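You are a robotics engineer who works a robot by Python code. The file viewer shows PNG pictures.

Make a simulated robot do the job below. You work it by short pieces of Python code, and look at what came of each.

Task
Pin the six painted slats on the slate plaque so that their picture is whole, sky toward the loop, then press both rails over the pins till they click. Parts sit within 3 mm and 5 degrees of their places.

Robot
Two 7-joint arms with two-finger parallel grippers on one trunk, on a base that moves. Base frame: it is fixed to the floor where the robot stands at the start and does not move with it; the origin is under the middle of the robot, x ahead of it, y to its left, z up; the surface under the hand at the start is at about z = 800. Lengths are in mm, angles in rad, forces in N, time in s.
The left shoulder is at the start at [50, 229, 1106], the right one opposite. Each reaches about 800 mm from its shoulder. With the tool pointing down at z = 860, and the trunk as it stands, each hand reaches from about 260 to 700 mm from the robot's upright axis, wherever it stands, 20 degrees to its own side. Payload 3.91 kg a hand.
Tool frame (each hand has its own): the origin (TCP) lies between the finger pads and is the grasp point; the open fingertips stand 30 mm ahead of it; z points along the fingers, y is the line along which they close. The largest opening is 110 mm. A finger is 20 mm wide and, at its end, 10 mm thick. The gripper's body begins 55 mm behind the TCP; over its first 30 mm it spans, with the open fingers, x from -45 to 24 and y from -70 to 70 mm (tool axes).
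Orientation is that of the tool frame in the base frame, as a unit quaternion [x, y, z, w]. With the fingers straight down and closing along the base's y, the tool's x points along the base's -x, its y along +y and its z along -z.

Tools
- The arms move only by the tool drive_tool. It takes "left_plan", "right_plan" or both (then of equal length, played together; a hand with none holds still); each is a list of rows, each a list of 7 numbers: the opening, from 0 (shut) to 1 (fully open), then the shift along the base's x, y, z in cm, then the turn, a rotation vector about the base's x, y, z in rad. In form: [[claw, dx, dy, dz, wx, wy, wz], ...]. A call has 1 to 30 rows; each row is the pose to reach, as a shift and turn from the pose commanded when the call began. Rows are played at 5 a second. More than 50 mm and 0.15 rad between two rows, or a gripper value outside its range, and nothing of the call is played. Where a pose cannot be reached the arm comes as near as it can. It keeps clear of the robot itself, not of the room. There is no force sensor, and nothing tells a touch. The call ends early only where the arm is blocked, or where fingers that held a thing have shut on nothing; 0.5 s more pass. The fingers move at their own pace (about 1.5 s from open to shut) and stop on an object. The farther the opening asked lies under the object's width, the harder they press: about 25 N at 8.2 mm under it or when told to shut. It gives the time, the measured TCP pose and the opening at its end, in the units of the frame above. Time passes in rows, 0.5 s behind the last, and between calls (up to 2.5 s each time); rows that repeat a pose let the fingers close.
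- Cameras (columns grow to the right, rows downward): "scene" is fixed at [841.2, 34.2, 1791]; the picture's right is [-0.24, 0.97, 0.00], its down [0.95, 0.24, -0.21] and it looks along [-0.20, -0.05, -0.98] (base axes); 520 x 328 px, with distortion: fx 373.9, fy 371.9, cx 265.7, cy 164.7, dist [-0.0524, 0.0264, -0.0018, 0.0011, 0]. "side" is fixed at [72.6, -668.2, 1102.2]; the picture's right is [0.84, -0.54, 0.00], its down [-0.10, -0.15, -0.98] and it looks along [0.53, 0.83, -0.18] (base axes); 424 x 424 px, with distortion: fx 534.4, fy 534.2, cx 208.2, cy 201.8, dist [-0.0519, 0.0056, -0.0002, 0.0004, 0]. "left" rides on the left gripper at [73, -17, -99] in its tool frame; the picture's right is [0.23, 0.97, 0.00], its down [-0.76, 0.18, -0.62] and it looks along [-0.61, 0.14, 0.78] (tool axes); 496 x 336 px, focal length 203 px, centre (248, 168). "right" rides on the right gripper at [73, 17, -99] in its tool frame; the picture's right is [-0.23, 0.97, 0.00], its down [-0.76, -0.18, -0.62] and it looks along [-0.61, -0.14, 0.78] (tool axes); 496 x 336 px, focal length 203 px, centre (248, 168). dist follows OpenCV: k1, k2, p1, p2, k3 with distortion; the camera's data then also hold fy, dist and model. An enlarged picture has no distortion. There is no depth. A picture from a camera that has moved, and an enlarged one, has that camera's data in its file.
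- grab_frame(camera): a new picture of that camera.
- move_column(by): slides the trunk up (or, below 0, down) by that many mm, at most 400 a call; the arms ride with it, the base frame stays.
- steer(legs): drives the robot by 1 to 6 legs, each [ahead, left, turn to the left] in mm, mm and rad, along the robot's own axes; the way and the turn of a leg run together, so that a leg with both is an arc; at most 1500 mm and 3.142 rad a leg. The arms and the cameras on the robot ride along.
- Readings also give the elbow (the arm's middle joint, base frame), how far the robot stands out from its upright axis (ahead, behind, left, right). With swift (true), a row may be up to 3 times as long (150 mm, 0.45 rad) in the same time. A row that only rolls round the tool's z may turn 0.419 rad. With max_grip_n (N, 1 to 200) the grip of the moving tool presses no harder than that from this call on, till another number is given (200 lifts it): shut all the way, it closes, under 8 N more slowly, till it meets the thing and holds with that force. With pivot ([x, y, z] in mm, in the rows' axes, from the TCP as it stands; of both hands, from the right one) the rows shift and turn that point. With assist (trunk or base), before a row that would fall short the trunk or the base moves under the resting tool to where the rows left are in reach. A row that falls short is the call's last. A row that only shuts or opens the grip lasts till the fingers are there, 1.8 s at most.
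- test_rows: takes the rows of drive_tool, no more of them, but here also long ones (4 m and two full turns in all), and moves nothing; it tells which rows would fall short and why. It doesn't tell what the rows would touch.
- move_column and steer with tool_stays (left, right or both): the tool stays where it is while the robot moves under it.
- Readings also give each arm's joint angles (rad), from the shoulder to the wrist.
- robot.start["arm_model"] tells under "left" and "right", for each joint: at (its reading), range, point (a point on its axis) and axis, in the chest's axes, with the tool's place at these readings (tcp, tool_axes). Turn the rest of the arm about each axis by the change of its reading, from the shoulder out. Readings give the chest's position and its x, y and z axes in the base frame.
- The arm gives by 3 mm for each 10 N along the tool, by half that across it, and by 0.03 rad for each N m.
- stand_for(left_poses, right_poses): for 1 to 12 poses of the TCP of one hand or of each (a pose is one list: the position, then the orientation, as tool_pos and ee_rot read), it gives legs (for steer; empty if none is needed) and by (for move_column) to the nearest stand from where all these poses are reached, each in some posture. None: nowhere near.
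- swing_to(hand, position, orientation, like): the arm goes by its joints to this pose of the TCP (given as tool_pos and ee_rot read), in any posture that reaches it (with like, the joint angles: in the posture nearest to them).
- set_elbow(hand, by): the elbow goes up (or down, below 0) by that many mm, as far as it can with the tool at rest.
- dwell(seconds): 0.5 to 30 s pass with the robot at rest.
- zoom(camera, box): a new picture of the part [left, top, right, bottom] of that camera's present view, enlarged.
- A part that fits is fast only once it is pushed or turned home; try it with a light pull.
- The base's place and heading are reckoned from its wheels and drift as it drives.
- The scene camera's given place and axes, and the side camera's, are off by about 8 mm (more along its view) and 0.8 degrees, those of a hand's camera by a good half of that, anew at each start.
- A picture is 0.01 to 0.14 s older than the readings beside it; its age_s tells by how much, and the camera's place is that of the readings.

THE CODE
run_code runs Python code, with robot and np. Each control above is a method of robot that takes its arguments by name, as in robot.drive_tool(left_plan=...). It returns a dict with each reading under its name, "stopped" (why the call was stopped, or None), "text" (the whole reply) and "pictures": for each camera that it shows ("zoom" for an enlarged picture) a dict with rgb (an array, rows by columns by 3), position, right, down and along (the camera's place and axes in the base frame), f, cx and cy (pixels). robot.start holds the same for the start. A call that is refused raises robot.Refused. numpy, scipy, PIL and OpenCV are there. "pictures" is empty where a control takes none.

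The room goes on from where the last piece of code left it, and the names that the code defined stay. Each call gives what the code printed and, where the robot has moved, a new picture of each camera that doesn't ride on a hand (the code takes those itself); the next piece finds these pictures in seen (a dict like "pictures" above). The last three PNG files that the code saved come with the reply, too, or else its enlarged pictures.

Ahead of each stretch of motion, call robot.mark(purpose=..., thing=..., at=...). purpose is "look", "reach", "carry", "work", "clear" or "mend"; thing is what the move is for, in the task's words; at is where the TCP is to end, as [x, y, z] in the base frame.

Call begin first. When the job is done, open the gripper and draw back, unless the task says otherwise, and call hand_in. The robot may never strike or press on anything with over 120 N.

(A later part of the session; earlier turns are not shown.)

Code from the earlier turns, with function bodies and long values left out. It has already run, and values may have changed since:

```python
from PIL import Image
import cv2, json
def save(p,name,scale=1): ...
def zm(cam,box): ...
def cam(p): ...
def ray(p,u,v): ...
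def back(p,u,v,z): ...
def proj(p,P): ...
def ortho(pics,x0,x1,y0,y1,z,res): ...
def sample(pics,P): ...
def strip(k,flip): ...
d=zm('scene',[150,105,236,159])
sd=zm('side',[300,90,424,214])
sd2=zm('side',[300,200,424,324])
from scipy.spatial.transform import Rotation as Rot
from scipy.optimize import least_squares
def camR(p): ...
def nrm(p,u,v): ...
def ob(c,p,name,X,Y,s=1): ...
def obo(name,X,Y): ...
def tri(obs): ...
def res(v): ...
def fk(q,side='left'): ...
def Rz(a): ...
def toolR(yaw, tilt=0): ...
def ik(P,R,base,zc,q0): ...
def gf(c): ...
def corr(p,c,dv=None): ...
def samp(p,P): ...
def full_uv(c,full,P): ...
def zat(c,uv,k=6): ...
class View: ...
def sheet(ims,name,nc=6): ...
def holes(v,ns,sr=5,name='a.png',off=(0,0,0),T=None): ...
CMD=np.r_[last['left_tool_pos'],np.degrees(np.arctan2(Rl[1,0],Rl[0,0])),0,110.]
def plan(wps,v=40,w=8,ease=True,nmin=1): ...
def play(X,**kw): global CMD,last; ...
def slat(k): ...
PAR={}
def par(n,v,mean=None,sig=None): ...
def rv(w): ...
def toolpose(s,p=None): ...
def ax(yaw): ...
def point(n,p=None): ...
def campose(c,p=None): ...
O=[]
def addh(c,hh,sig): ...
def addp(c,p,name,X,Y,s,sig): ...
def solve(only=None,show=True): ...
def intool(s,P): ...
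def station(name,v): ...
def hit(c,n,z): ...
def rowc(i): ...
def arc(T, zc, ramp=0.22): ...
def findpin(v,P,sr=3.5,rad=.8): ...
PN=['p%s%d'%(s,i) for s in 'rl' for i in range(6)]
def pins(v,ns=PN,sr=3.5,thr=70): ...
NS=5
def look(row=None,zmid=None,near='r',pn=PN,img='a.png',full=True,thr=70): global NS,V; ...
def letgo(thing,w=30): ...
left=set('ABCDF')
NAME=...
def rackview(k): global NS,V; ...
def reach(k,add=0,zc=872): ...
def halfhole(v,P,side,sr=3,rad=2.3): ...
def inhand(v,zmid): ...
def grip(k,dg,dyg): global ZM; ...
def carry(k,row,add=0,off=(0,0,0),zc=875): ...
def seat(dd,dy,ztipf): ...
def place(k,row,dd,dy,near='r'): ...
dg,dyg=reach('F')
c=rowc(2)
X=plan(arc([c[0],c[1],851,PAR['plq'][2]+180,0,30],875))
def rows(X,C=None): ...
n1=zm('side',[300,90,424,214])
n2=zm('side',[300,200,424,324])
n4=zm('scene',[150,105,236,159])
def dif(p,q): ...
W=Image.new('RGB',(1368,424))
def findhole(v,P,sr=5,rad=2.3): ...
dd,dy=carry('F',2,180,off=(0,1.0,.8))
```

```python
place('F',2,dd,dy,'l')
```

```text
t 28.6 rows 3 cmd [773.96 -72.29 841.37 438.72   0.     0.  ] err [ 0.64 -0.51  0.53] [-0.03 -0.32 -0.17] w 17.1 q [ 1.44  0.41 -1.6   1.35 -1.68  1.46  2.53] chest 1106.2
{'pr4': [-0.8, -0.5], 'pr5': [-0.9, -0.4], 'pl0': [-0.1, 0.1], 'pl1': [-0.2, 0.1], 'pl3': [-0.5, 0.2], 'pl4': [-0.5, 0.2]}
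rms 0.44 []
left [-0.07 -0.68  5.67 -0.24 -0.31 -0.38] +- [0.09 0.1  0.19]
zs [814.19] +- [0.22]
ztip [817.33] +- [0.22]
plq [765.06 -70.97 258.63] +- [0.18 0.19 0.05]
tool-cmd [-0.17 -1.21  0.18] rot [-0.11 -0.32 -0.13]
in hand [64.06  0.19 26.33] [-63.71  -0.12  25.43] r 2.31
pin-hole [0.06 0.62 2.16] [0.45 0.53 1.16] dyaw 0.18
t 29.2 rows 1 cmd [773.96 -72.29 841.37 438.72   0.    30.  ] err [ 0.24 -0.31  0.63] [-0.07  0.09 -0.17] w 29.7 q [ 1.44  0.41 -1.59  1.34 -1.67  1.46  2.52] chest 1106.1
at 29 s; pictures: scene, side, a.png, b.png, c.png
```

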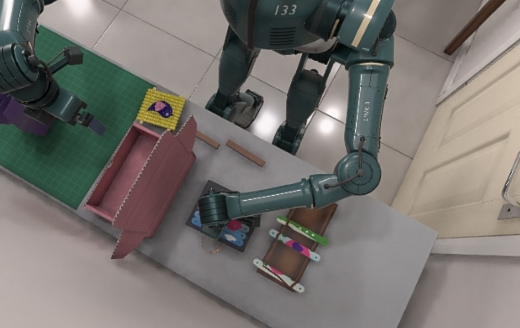

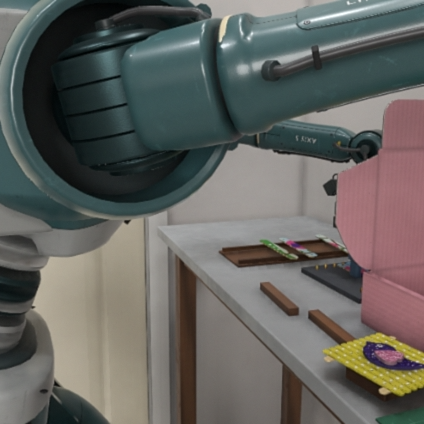

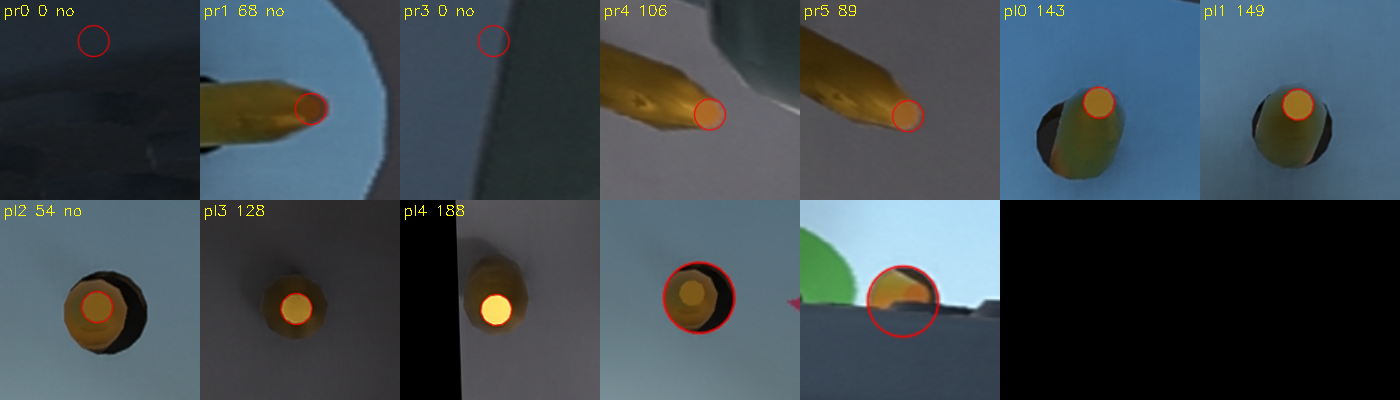

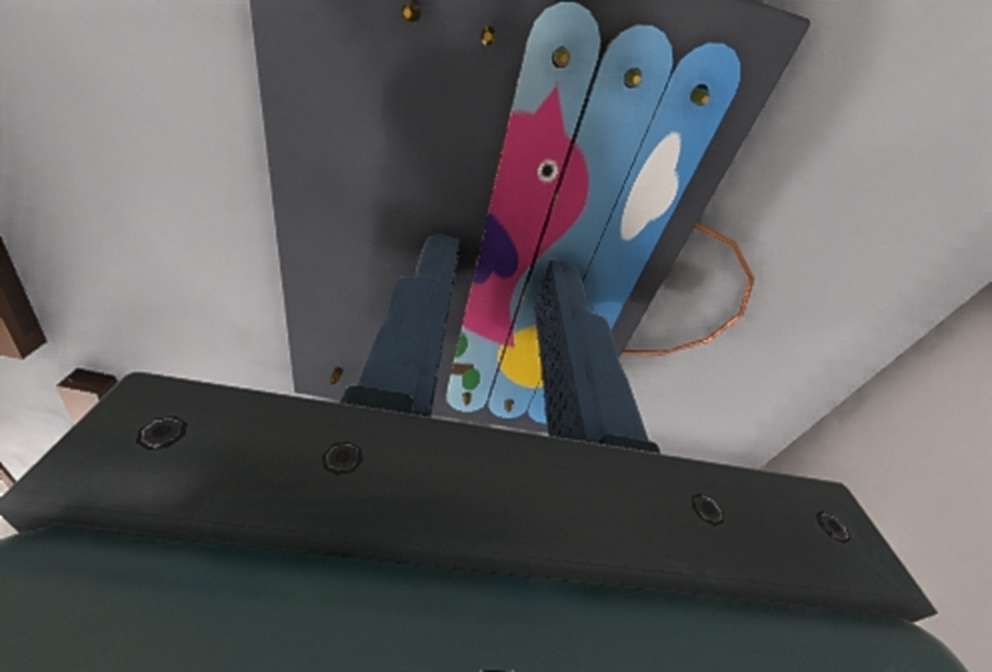

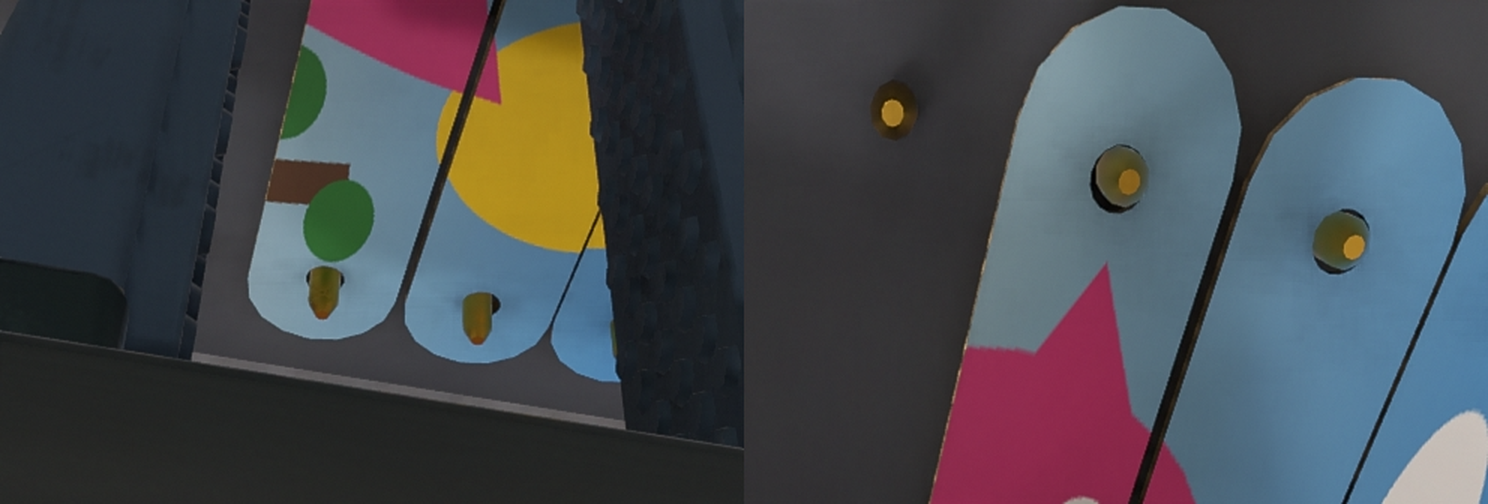

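```python
def place(k,row,dd,dy,near='r'):
    seat(dd,dy,PAR['ztip'][0]-5.3)
    d2,y2=look(row,ZM,near,pn=[n for n in PN if n!='p%s%d'%('l' if near=='r' else 'r',row)],thr=50)
    if np.hypot(*d2[:2])<1.1 and d2[2]>-.3:
        letgo(NAME[k])
    else: print('NOT RELEASED')
    save(gf('left'),'b.png',2)
    Image.fromarray(np.hstack([zm('left',[190,160,290,228])['rgb'],zm('left',[220,0,340,81])['rgb']])).resize((1488,504),Image.LANCZOS).save('c.png')
dg,dyg=reach('C',180); print(dg,dyg)
save(zm('side',[290,240,370,320]),'c.png',2)
assert np.abs(dg).max()<3 and abs(dyg)<1
grip('C',dg,dyg)
dd,dy=carry('C',3,180,off=(0,.7,.5)); save(V.full,'b.png',2)
```

```text
t 31.4 rows 9 cmd [796.19 124.93 840.99 434.47   0.    30.  ] err [-0.19  0.97 -0.69] [-0.25 -0.05 -0.  ] w 30.2 q [ 1.43  0.9  -1.6   1.5  -1.65  1.42  2.12] chest 1106.6
rms 0.45 []
left [-0.05 -0.7   5.66 -0.24 -0.31 -0.39] +- [0.09 0.1  0.19]
zs [814.14] +- [0.22]
['Al', 'Ar', 'Cl', 'Cr', 'Dl'] tool-cmd [-0.34  0.83  0.2 ] slat in tool [63.28  0.35 26.81] [-64.5    0.8   27.28]
[ 0.36 -0.84 -0.84] 0.19811038447869578
t 32.4 rows 2 cmd [796.55 124.09 840.14 434.67   0.     0.  ] err [-0.75  1.51  0.86] [-0.25 -0.05 -0.11] w 17.1 q [ 1.43  0.9  -1.6   1.5  -1.65  1.42  2.13] chest 1106.6
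rms 0.44 []
left [-0.05 -0.68  5.67 -0.24 -0.32 -0.38] +- [0.09 0.09 0.19]
zs [814.16] +- [0.21]
['Al', 'Ar', 'Dr'] tool-cmd [-0.07  0.22  0.39] slat in tool [64.6  -0.19 26.17] [-63.22  -0.62  26.56]
ZM 26.36337855705404
t 34.4 rows 8 cmd [755.93 -68.4  850.67 438.62   0.     0.  ] err [-0.13 -1.    0.23] [-0.02 -0.16 -0.07] w 17.1 q [ 1.46  0.46 -1.61  1.45 -1.67  1.47  2.59] chest 1106.7
{'pr2': [-0.2, -0.4], 'pr5': [-0.0, -0.5], 'pl0': [-0.1, -1.0], 'pl1': [-0.0, -1.0], 'pl2': [0.0, -1.0], 'pl3': [0.1, -0.9], 'pl4': [0.1, -0.9], 'pl5': [0.1, -0.9]}
rms 0.44 []
left [-0.06 -0.69  5.6  -0.24 -0.32 -0.39] +- [0.09 0.09 0.18]
zs [814.17] +- [0.21]
ztip [817.29] +- [0.21]
plq [765.12 -71.04 258.62] +- [0.17 0.18 0.05]
tool-cmd [-1.37 -0.59  0.58] rot [-0.05 -0.1  -0.1 ]
in hand [64.69  0.11 26.24] [-63.16  -0.18  26.49] r 2.3
pin-hole [ 0.95 -0.88 -7.69] [ 1.43 -0.98 -7.5 ] dyaw 0.22
at 34 s; pictures: scene, side, c.png, a.png, b.png
```

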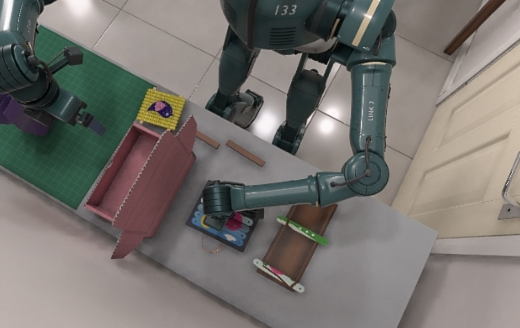

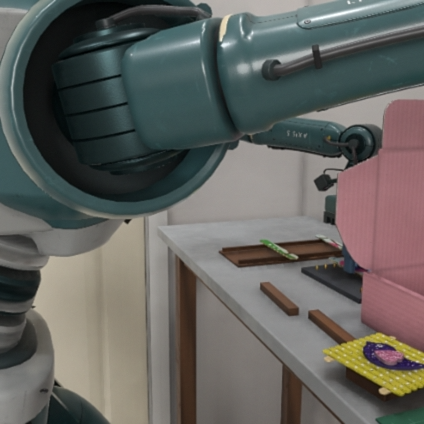

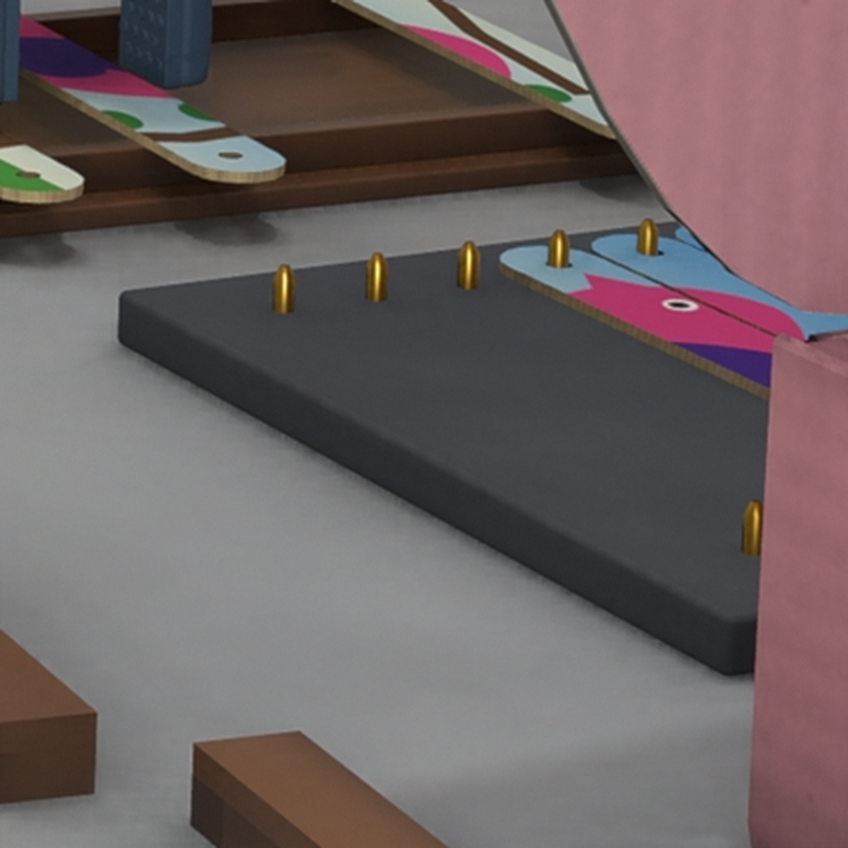

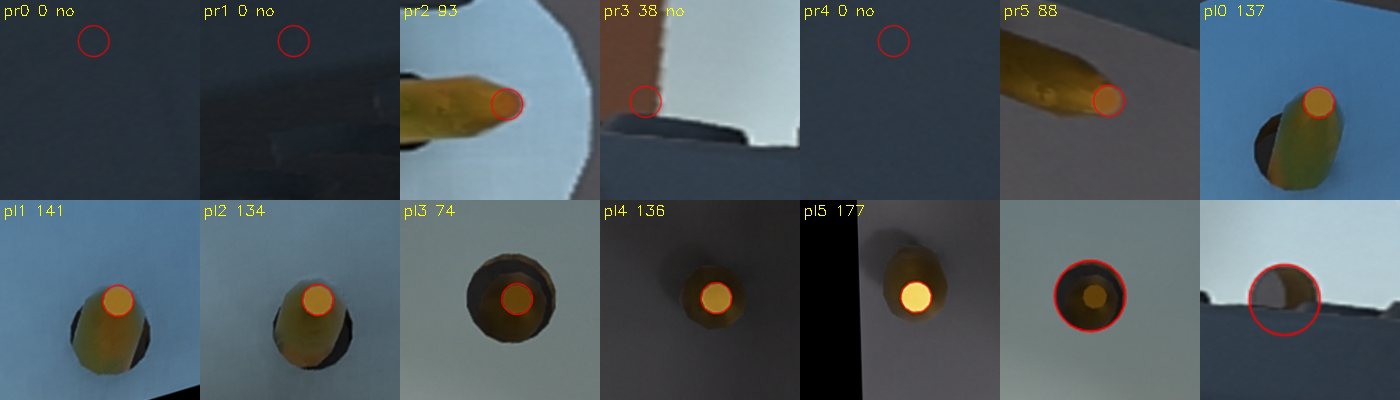

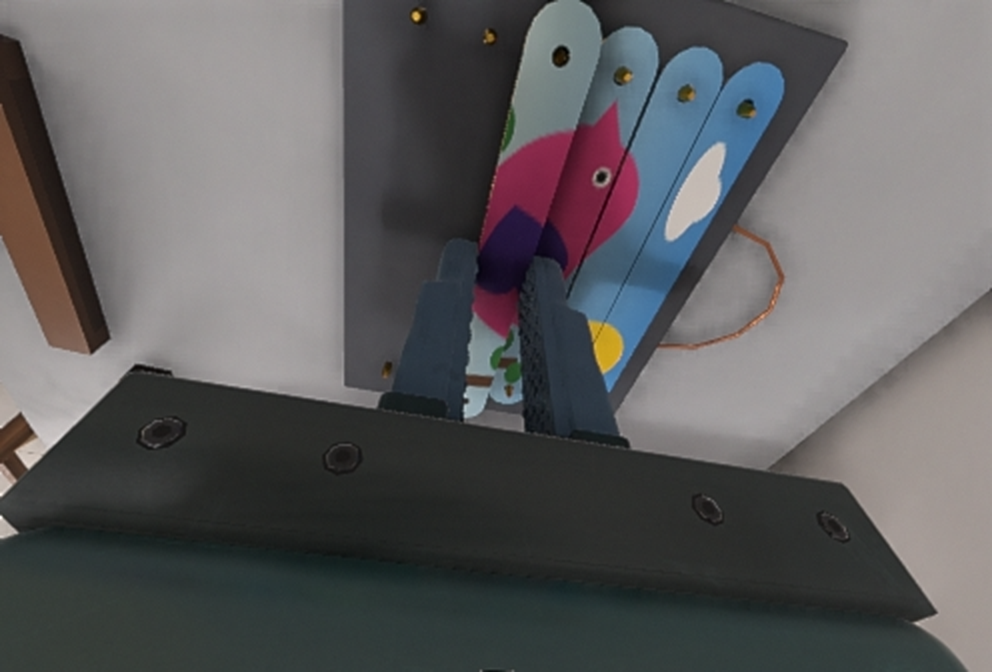

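```python
place('C',3,dd*[.85,.85,1],dy*.8,'l')
```

```text
t 35.3 rows 3 cmd [756.94 -69.19 841.79 438.8    0.     0.  ] err [-0.04 -0.61 -0.69] [0.   0.   0.16] w 17.1 q [ 1.44  0.45 -1.61  1.44 -1.67  1.46  2.59] chest 1106.7
{'pr2': [1.1, 0.6], 'pr5': [1.0, 0.1], 'pl0': [0.8, 0.7], 'pl1': [0.8, 0.7], 'pl2': [0.8, 0.6], 'pl4': [0.6, 0.5], 'pl5': [0.6, 0.5]}
rms 0.45 []
left [-0.08 -0.7   5.63 -0.25 -0.31 -0.39] +- [0.09 0.09 0.18]
zs [814.16] +- [0.21]
ztip [817.3] +- [0.21]
plq [765.19 -71.   258.64] +- [0.16 0.17 0.05]
tool-cmd [-1.   -0.39  0.35] rot [0.02 0.05 0.19]
in hand [64.64  0.12 26.21] [-63.19  -0.17  26.52] r 2.32
pin-hole [ 0.21 -0.35  1.36] [-0.28 -0.25  1.68] dyaw -0.22
t 35.9 rows 1 cmd [756.94 -69.19 841.79 438.8    0.    30.  ] err [-0.14 -0.81 -0.69] [0.   0.   0.16] w 30.3 q [ 1.44  0.45 -1.61  1.44 -1.67  1.46  2.59] chest 1106.7
at 36 s; pictures: scene, side, a.png, b.png, c.png
```

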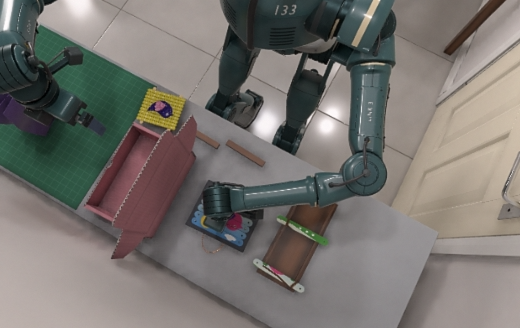

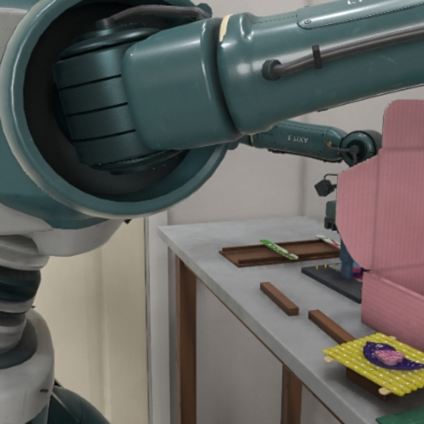

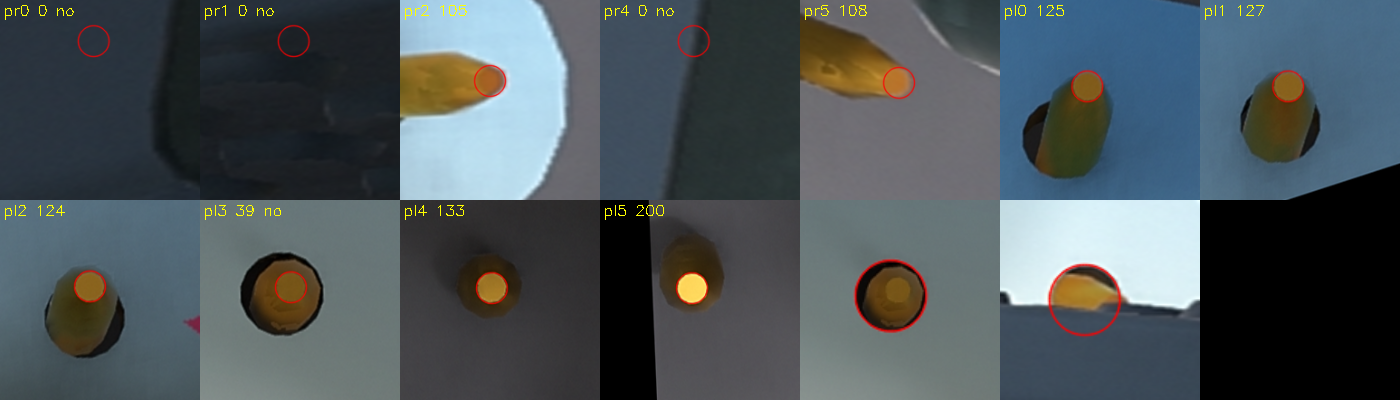

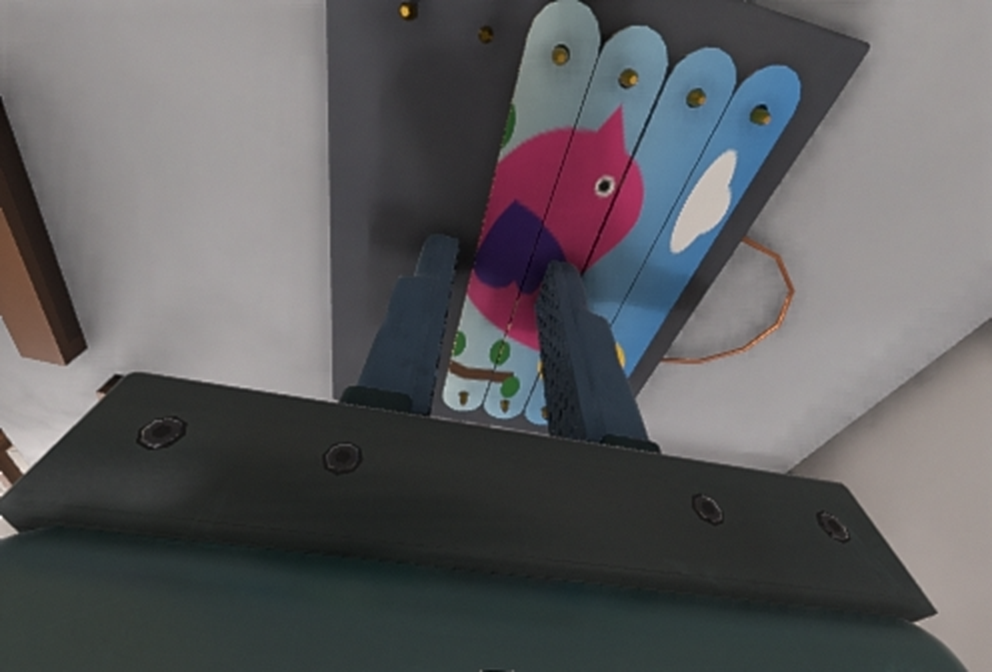

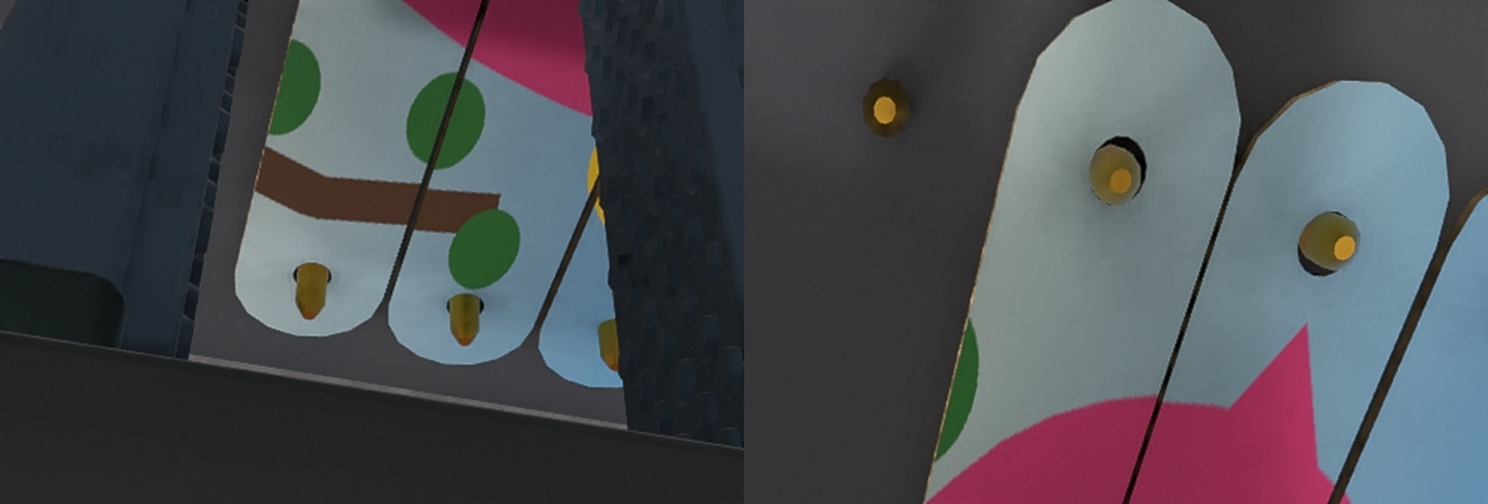

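```python
def grip(k,dg,dyg):
    global ZM,NS,V
    x=CMD.copy(); x[:3]+=dg; x[3]+=dyg; x[5]=24; y=x.copy(); y[5]=0
    r=play(np.array([x,y])); assert 15<r['left_width']<19
    left.discard(k)
    NS+=1; s=str(NS); V=View('left'); station(s,V)
    a,b,iv=inhand(V,26.2); a2,b2,iv=inhand(V,26.7); t0=a[2]-b[2]; t1=a2[2]-b2[2]
    ZM=26.2-.5*t0/(t1-t0); sheet(iv,'a.png',2)
    print('ZM',ZM); assert 24.8<ZM<27.5
e=PAR['A']; print(robot.test_rows(left_plan=rows(plan(arc([e[0],e[1],841,e[2]+180,0,30],872))))['text'])
dg,dyg=reach('A',180); print(dg,dyg)
save(zm('side',[290,240,370,320]),'c.png',2)
assert np.abs(dg).max()<3.5 and abs(dyg)<1
grip('A',dg,dyg)
dd,dy=carry('A',4,0,off=(.3,.7,.3)); save(V.full,'b.png',2)
```

```text
every row is in reach
t 38.1 rows 9 cmd [881.42 102.94 840.96 433.48   0.    30.  ] err [-0.42  0.86 -1.66] [ 0.12  0.23 -0.15] w 30.3 q [ 1.43  0.6  -1.57  0.96 -1.62  1.45  1.86] chest 1106.7
rms 0.45 []
left [-0.08 -0.68  5.6  -0.25 -0.32 -0.39] +- [0.09 0.09 0.18]
zs [814.07] +- [0.2]
['Al', 'Ar', 'Dr'] tool-cmd [-0.48 -0.98 -0.88] slat in tool [65.11  0.23 26.09] [-62.79   0.61  25.94]
[0.6  1.06 0.19] 0.17122488913383904
t 38.9 rows 2 cmd [882.02 104.   841.15 433.65   0.     0.  ] err [ 0.18 -0.1  -0.15] [0.11 0.23 0.18] w 17.0 q [ 1.43  0.6  -1.57  0.95 -1.62  1.45  1.86] chest 1106.7
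in hand [63.56  0.04 26.56] [-64.33  -0.05  25.84] r 2.32
in hand [63.51  0.18 27.55] [-64.38  -0.05  25.85] r 2.32
ZM 25.92894732184257
t 44.1 rows 24 cmd [737.93 -64.76 849.97 258.64   0.     0.  ] err [ 0.97 -0.84 -2.37] [-0.28 -0.38 -0.24] w 17.0 q [ 1.46  0.49 -1.63  1.54 -1.67  1.45 -0.5 ] chest 1104.3
{'pr2': [0.6, -0.2], 'pr3': [0.7, -0.2], 'pr4': [0.8, -0.3], 'pr5': [1.0, -0.3], 'pl0': [-0.0, -1.3], 'pl1': [0.1, -1.3], 'pl2': [0.3, -1.3], 'pl5': [0.8, -1.2]}
rms 0.45 []
left [-0.07 -0.69  5.6  -0.25 -0.32 -0.4 ] +- [0.09 0.09 0.18]
zs [814.04] +- [0.2]
ztip [817.17] +- [0.2]
plq [765.3  -71.02 258.64] +- [0.16 0.16 0.05]
tool-cmd [ 0.73 -1.23 -1.19] rot [-0.14 -0.33 -0.11]
in hand [63.6  -0.01 26.03] [-64.3   -0.03  25.83] r 2.29
pin-hole [-1.08  0.21 -5.67] [-1.36  0.27 -5.7 ] dyaw 0.13
at 44 s; pictures: scene, side, c.png, a.png, b.png
```

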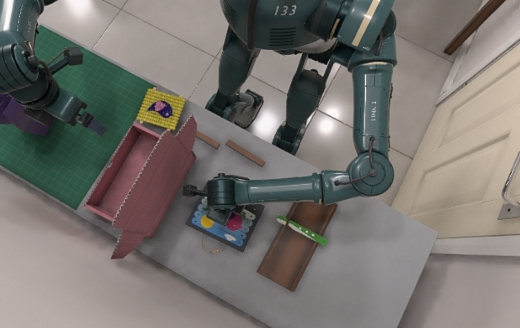

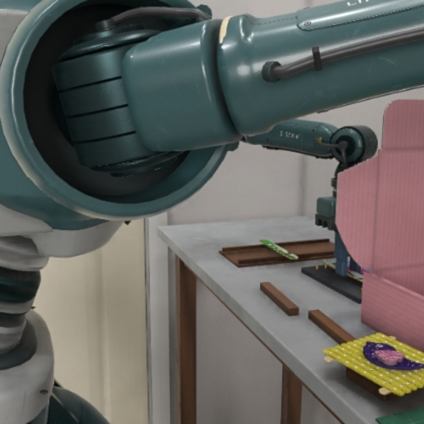

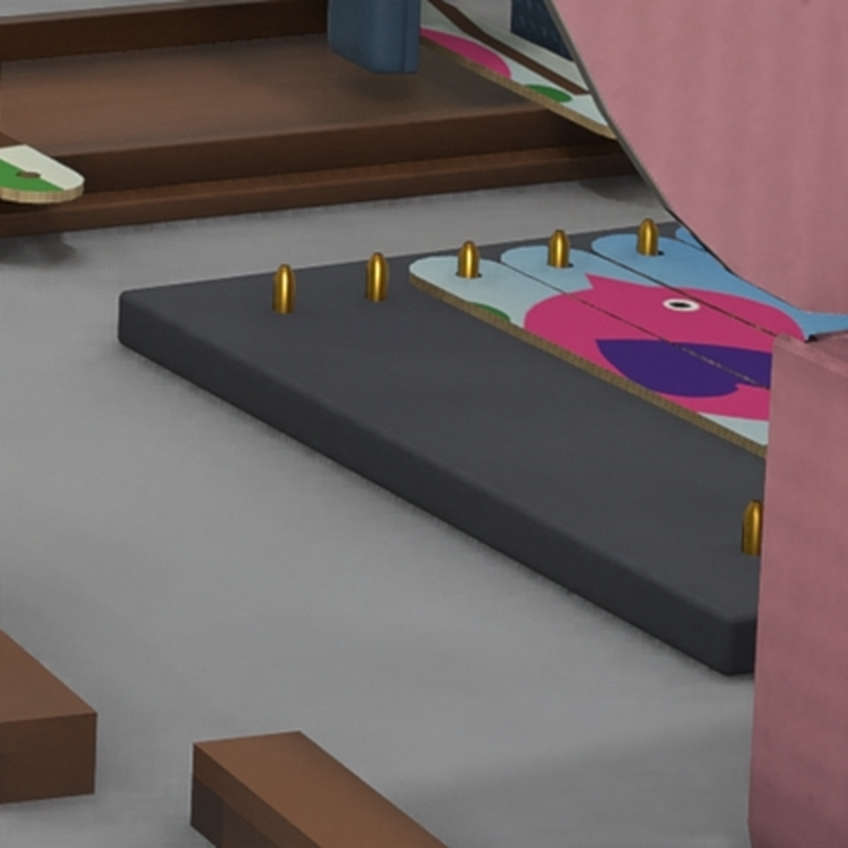

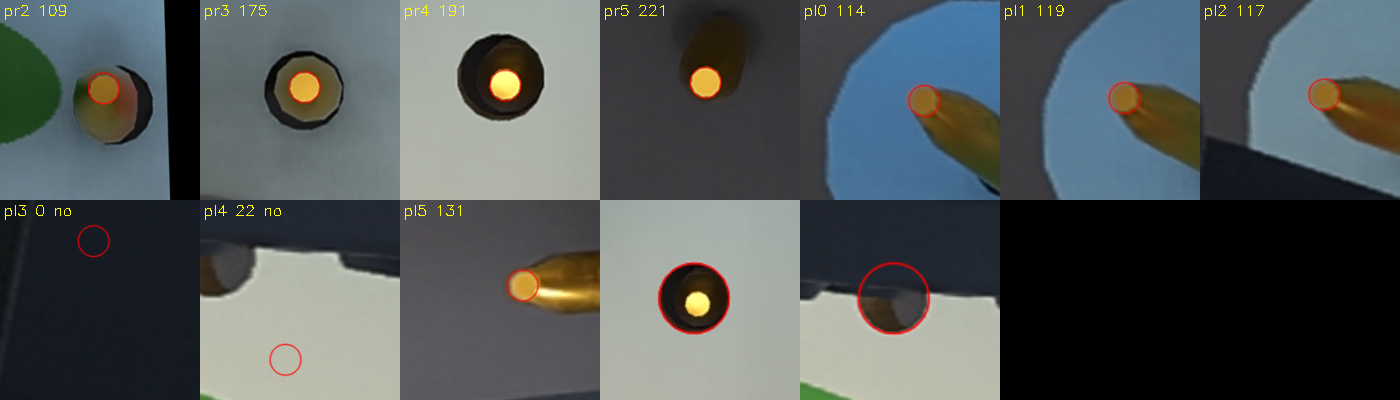

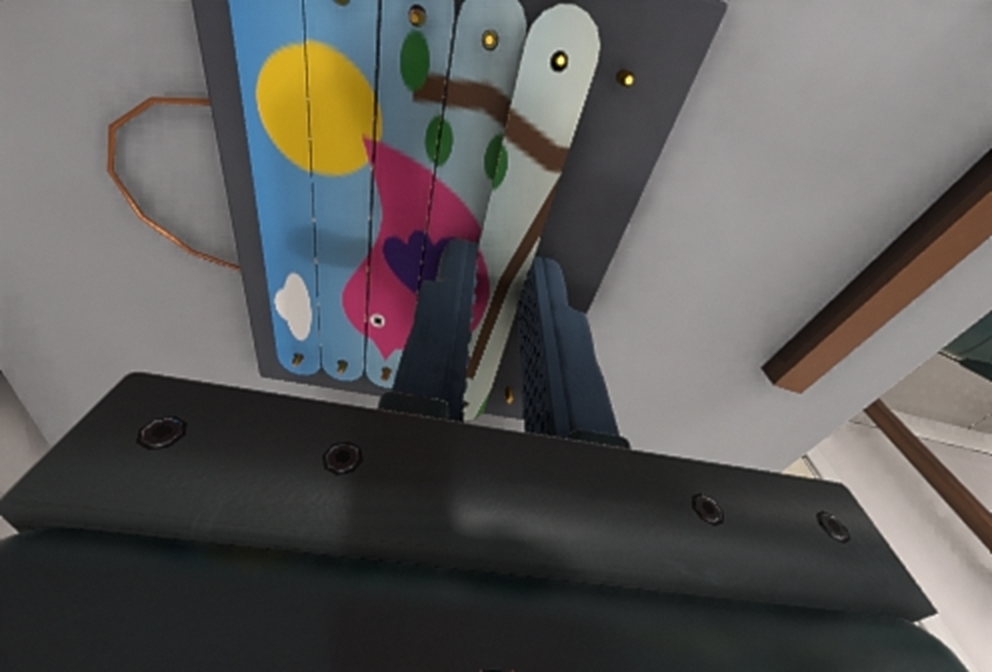

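```python
def place(k,row,dd,dy,near='r',dz=0):
    seat(dd,dy,PAR['ztip'][0]-5.3+dz)
    d2,y2=look(row,ZM,near,pn=[n for n in PN if n!='p%s%d'%('l' if near=='r' else 'r',row)],thr=50)
    if np.hypot(*d2[:2])<1.1 and d2[2]>-.3:
        letgo(NAME[k])
    else: print('NOT RELEASED')
    save(gf('left'),'b.png',2)
    Image.fromarray(np.hstack([zm('left',[190,160,290,228])['rgb'],zm('left',[220,0,340,81])['rgb']])).resize((1488,504),Image.LANCZOS).save('c.png')
place('A',4,dd*[.9,.9,1],dy*.5,'r',.5)
```

```text
t 45.0 rows 3 cmd [736.83 -64.54 842.17 258.7    0.     0.  ] err [ 0.07 -1.56 -0.27] [-0.27 -0.22  0.01] w 17.0 q [ 1.45  0.49 -1.64  1.54 -1.67  1.44 -0.49] chest 1104.3
{'pr2': [-0.9, -1.5], 'pr3': [-1.0, -1.5], 'pr4': [-1.1, -1.5], 'pr5': [-1.1, -1.5], 'pl0': [-0.8, -1.3], 'pl1': [-0.9, -1.2], 'pl2': [-0.9, -1.2], 'pl5': [-1.0, -0.9]}
rms 0.45 []
left [-0.06 -0.67  5.58 -0.25 -0.32 -0.4 ] +- [0.09 0.09 0.18]
zs [814.03] +- [0.2]
ztip [817.17] +- [0.2]
plq [765.24 -71.12 258.64] +- [0.15 0.16 0.05]
tool-cmd [-0.05 -1.15 -0.64] rot [-0.2  -0.33 -0.04]
in hand [63.59 -0.02 26.08] [-64.36  -0.12  25.78] r 2.3
pin-hole [ 0.56 -0.15  1.57] [ 0.52 -0.14  1.56] dyaw 0.02
t 45.6 rows 1 cmd [736.83 -64.54 842.17 258.7    0.    30.  ] err [ 0.17 -1.76 -0.27] [-0.18 -0.15 -0.15] w 30.0 q [ 1.45  0.49 -1.64  1.54 -1.68  1.44 -0.49] chest 1104.3
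at 46 s; pictures: scene, side, a.png, b.png, c.png
```

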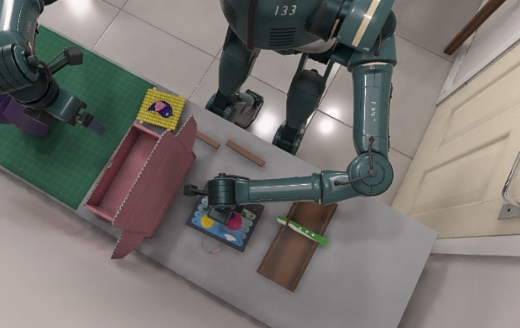

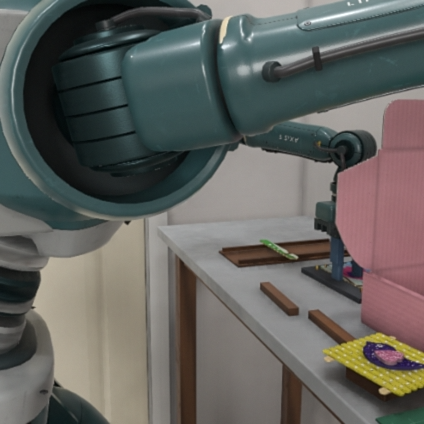

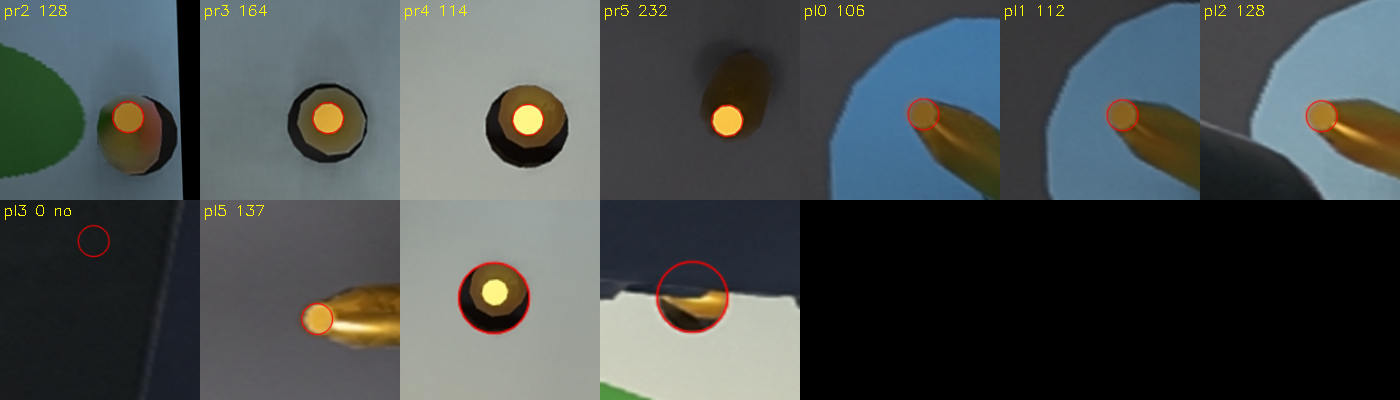

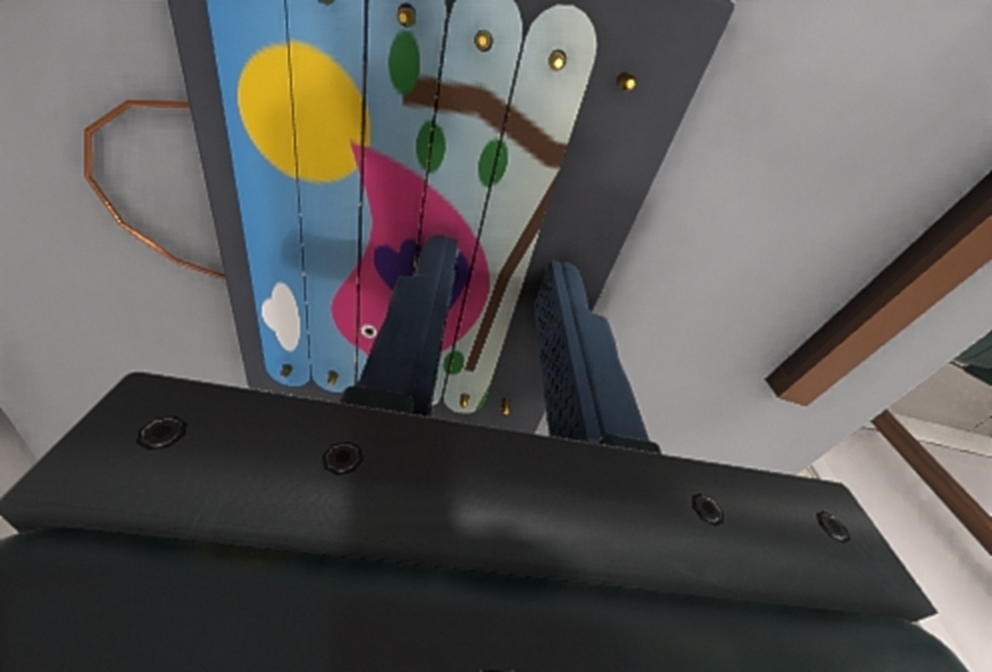

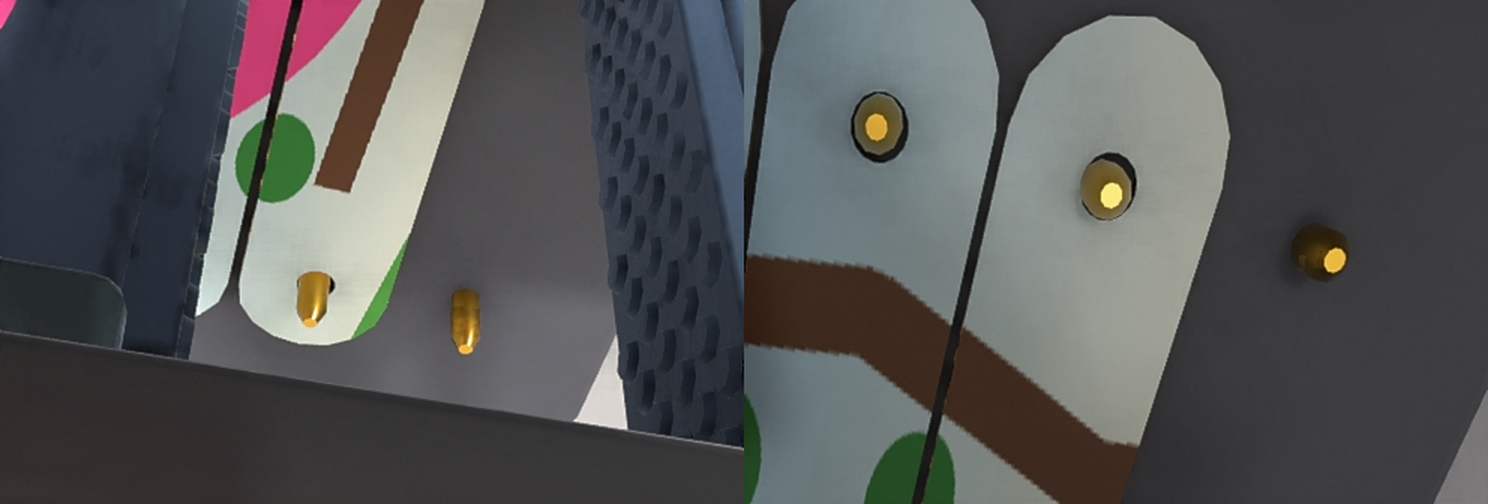

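```python
dg,dyg=reach('D',0); print(dg,dyg)
save(zm('side',[290,240,370,320]),'c.png',2)
assert np.abs(dg).max()<3.5 and abs(dyg)<1
grip('D',dg,dyg)
dd,dy=carry('D',5,0,off=(-.3,.8,.6)); save(V.full,'b.png',2)
```

```text
t 48.0 rows 9 cmd [753.8  136.08 840.83 256.5    0.    30.  ] err [ 0.4  -0.98 -2.03] [-0.27 -0.21 -0.15] w 30.0 q [ 1.45  1.02 -1.65  1.71 -1.66  1.4  -0.89] chest 1104.3
rms 0.45 []
left [-0.05 -0.67  5.57 -0.25 -0.33 -0.39] +- [0.09 0.09 0.17]
zs [814.03] +- [0.2]
['Dl', 'Dr'] tool-cmd [ 0.76 -1.37 -2.39] slat in tool [-65.25   1.2   24.17] [62.7   1.02 24.63]
[-0.69  1.38  1.79] 0.0826062693203653
t 49.1 rows 2 cmd [753.11 137.46 842.62 256.58   0.     0.  ] err [ 0.49 -2.66 -1.72] [-0.11 -0.23 -0.23] w 17.1 q [ 1.45  1.02 -1.64  1.71 -1.66  1.4  -0.89] chest 1104.3
in hand [63.66  0.   26.15] [-64.3   -0.14  26.25] r 2.31
in hand [63.6   0.13 27.13] [-64.35  -0.06  26.27] r 2.32
ZM 26.54851230863001
t 51.2 rows 9 cmd [718.91 -61.05 850.82 258.63   0.     0.  ] err [ 0.09 -1.75 -0.32] [-0.1  -0.23  0.02] w 17.1 q [ 1.47  0.52 -1.63  1.62 -1.67  1.46 -0.43] chest 1103.9
{'pr3': [0.1, -0.1], 'pr4': [0.4, -0.1], 'pr5': [0.6, -0.1], 'pl0': [-0.7, -1.7], 'pl1': [-0.4, -1.6], 'pl2': [-0.1, -1.5], 'pl3': [0.1, -1.4]}
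rms 0.46 []
left [-0.04 -0.67  5.58 -0.25 -0.33 -0.4 ] +- [0.08 0.09 0.17]
zs [813.99] +- [0.19]
ztip [817.08] +- [0.19]
plq [765.29 -71.12 258.63] +- [0.15 0.15 0.05]
tool-cmd [ 0.83 -2.01  1.53] rot [-0.09 -0.12  0.14]
in hand [63.61  0.08 26.81] [-64.33  -0.12  26.28] r 2.29
pin-hole [-0.71  0.92 -8.52] [-0.59  0.89 -8.91] dyaw -0.06
at 51 s; pictures: scene, side, c.png, a.png, b.png
```

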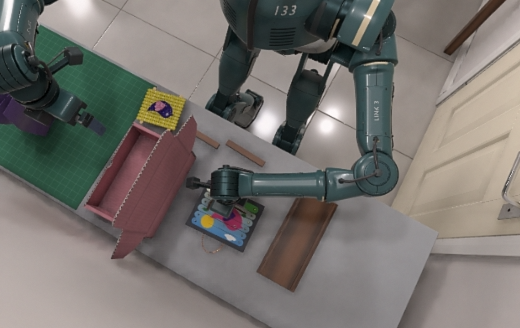

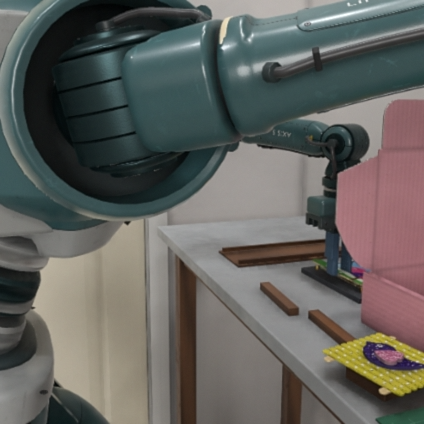

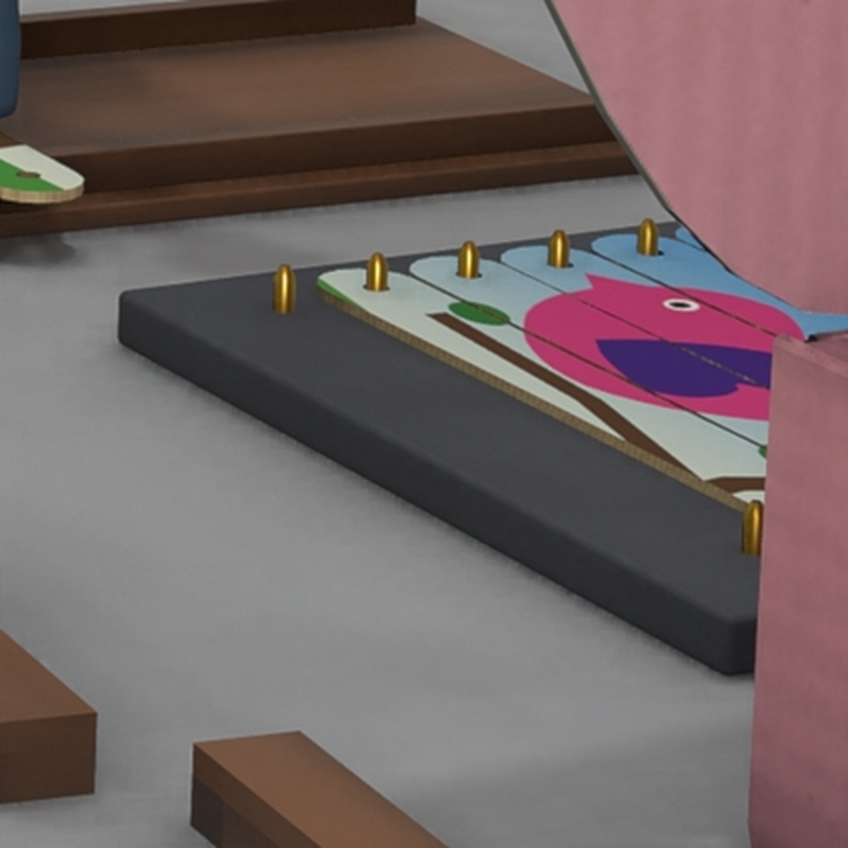

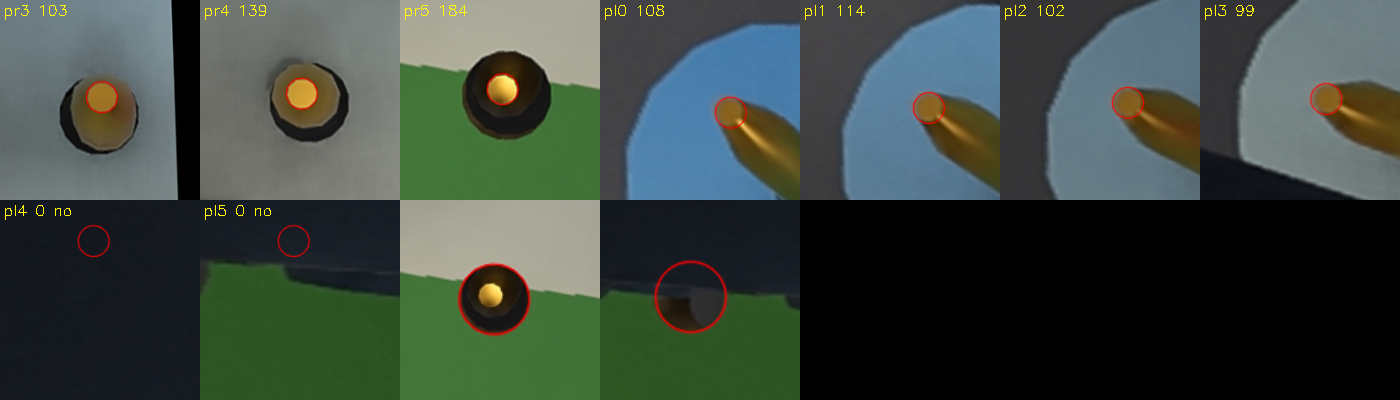

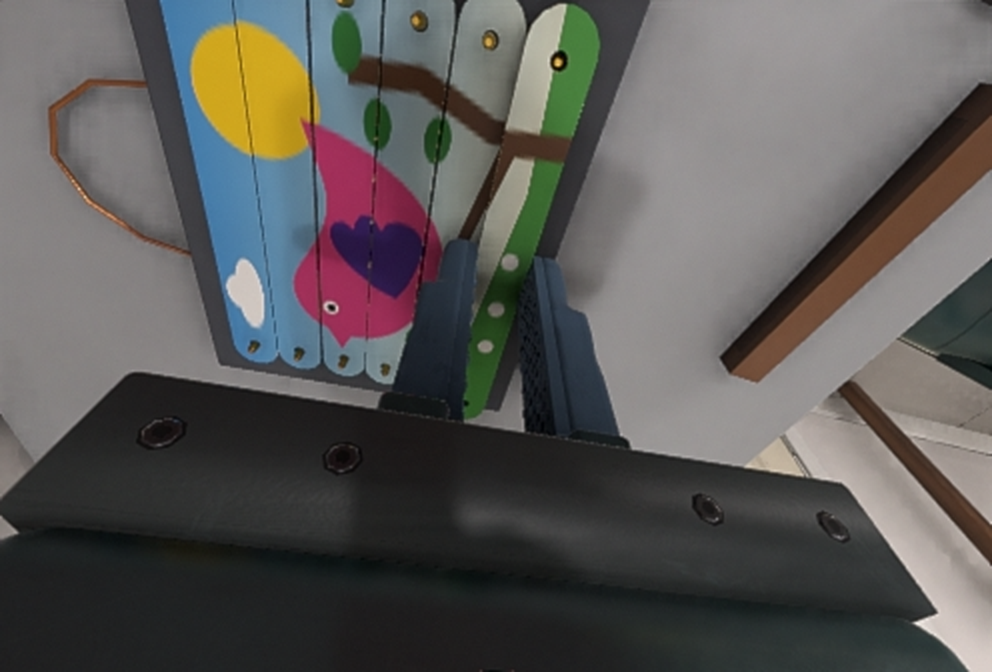

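```python
place('D',5,dd*[1,.85,1]+[-.1,0,0],dy*.5,'r',-.3)
a1=zm('side',[250,265,321,336]); a2=zm('side',[295,240,366,311]); a3=zm('side',[295,290,366,361])
Image.fromarray(np.hstack([a1['rgb'],a2['rgb'],a3['rgb']])).resize((1908,636),Image.LANCZOS).save('d.png')
```

```text
t 52.0 rows 3 cmd [718.16 -60.28 841.28 258.6    0.     0.  ] err [ 1.04 -0.92  1.32] [-0.1  -0.23 -0.04] w 17.1 q [ 1.45  0.52 -1.64  1.62 -1.68  1.45 -0.43] chest 1103.9
{'pr3': [-0.8, -0.6], 'pr4': [-0.8, -0.7], 'pr5': [-0.8, -0.7], 'pl0': [-1.3, -0.8], 'pl1': [-1.2, -0.8], 'pl2': [-1.1, -0.8], 'pl3': [-1.1, -0.8]}
rms 0.46 []
left [-0.03 -0.67  5.57 -0.25 -0.34 -0.39] +- [0.08 0.09 0.17]
zs [813.98] +- [0.19]
ztip [817.06] +- [0.19]
plq [765.26 -71.16 258.63] +- [0.14 0.15 0.05]
tool-cmd [ 1.18 -1.63  1.01] rot [-0.05 -0.23  0.07]
in hand [63.63  0.1  26.8 ] [-64.34  -0.11  26.29] r 2.31
pin-hole [-0.28 -0.32  1.57] [-0.4  -0.3   1.06] dyaw 0.05
t 52.6 rows 1 cmd [718.16 -60.28 841.28 258.6    0.    30.  ] err [ 0.64 -0.42  1.22] [-0.12 -0.4  -0.04] w 30.0 q [ 1.45  0.52 -1.64  1.63 -1.69  1.45 -0.43] chest 1104.0
at 53 s; pictures: scene, side, b.png, c.png, d.png
```

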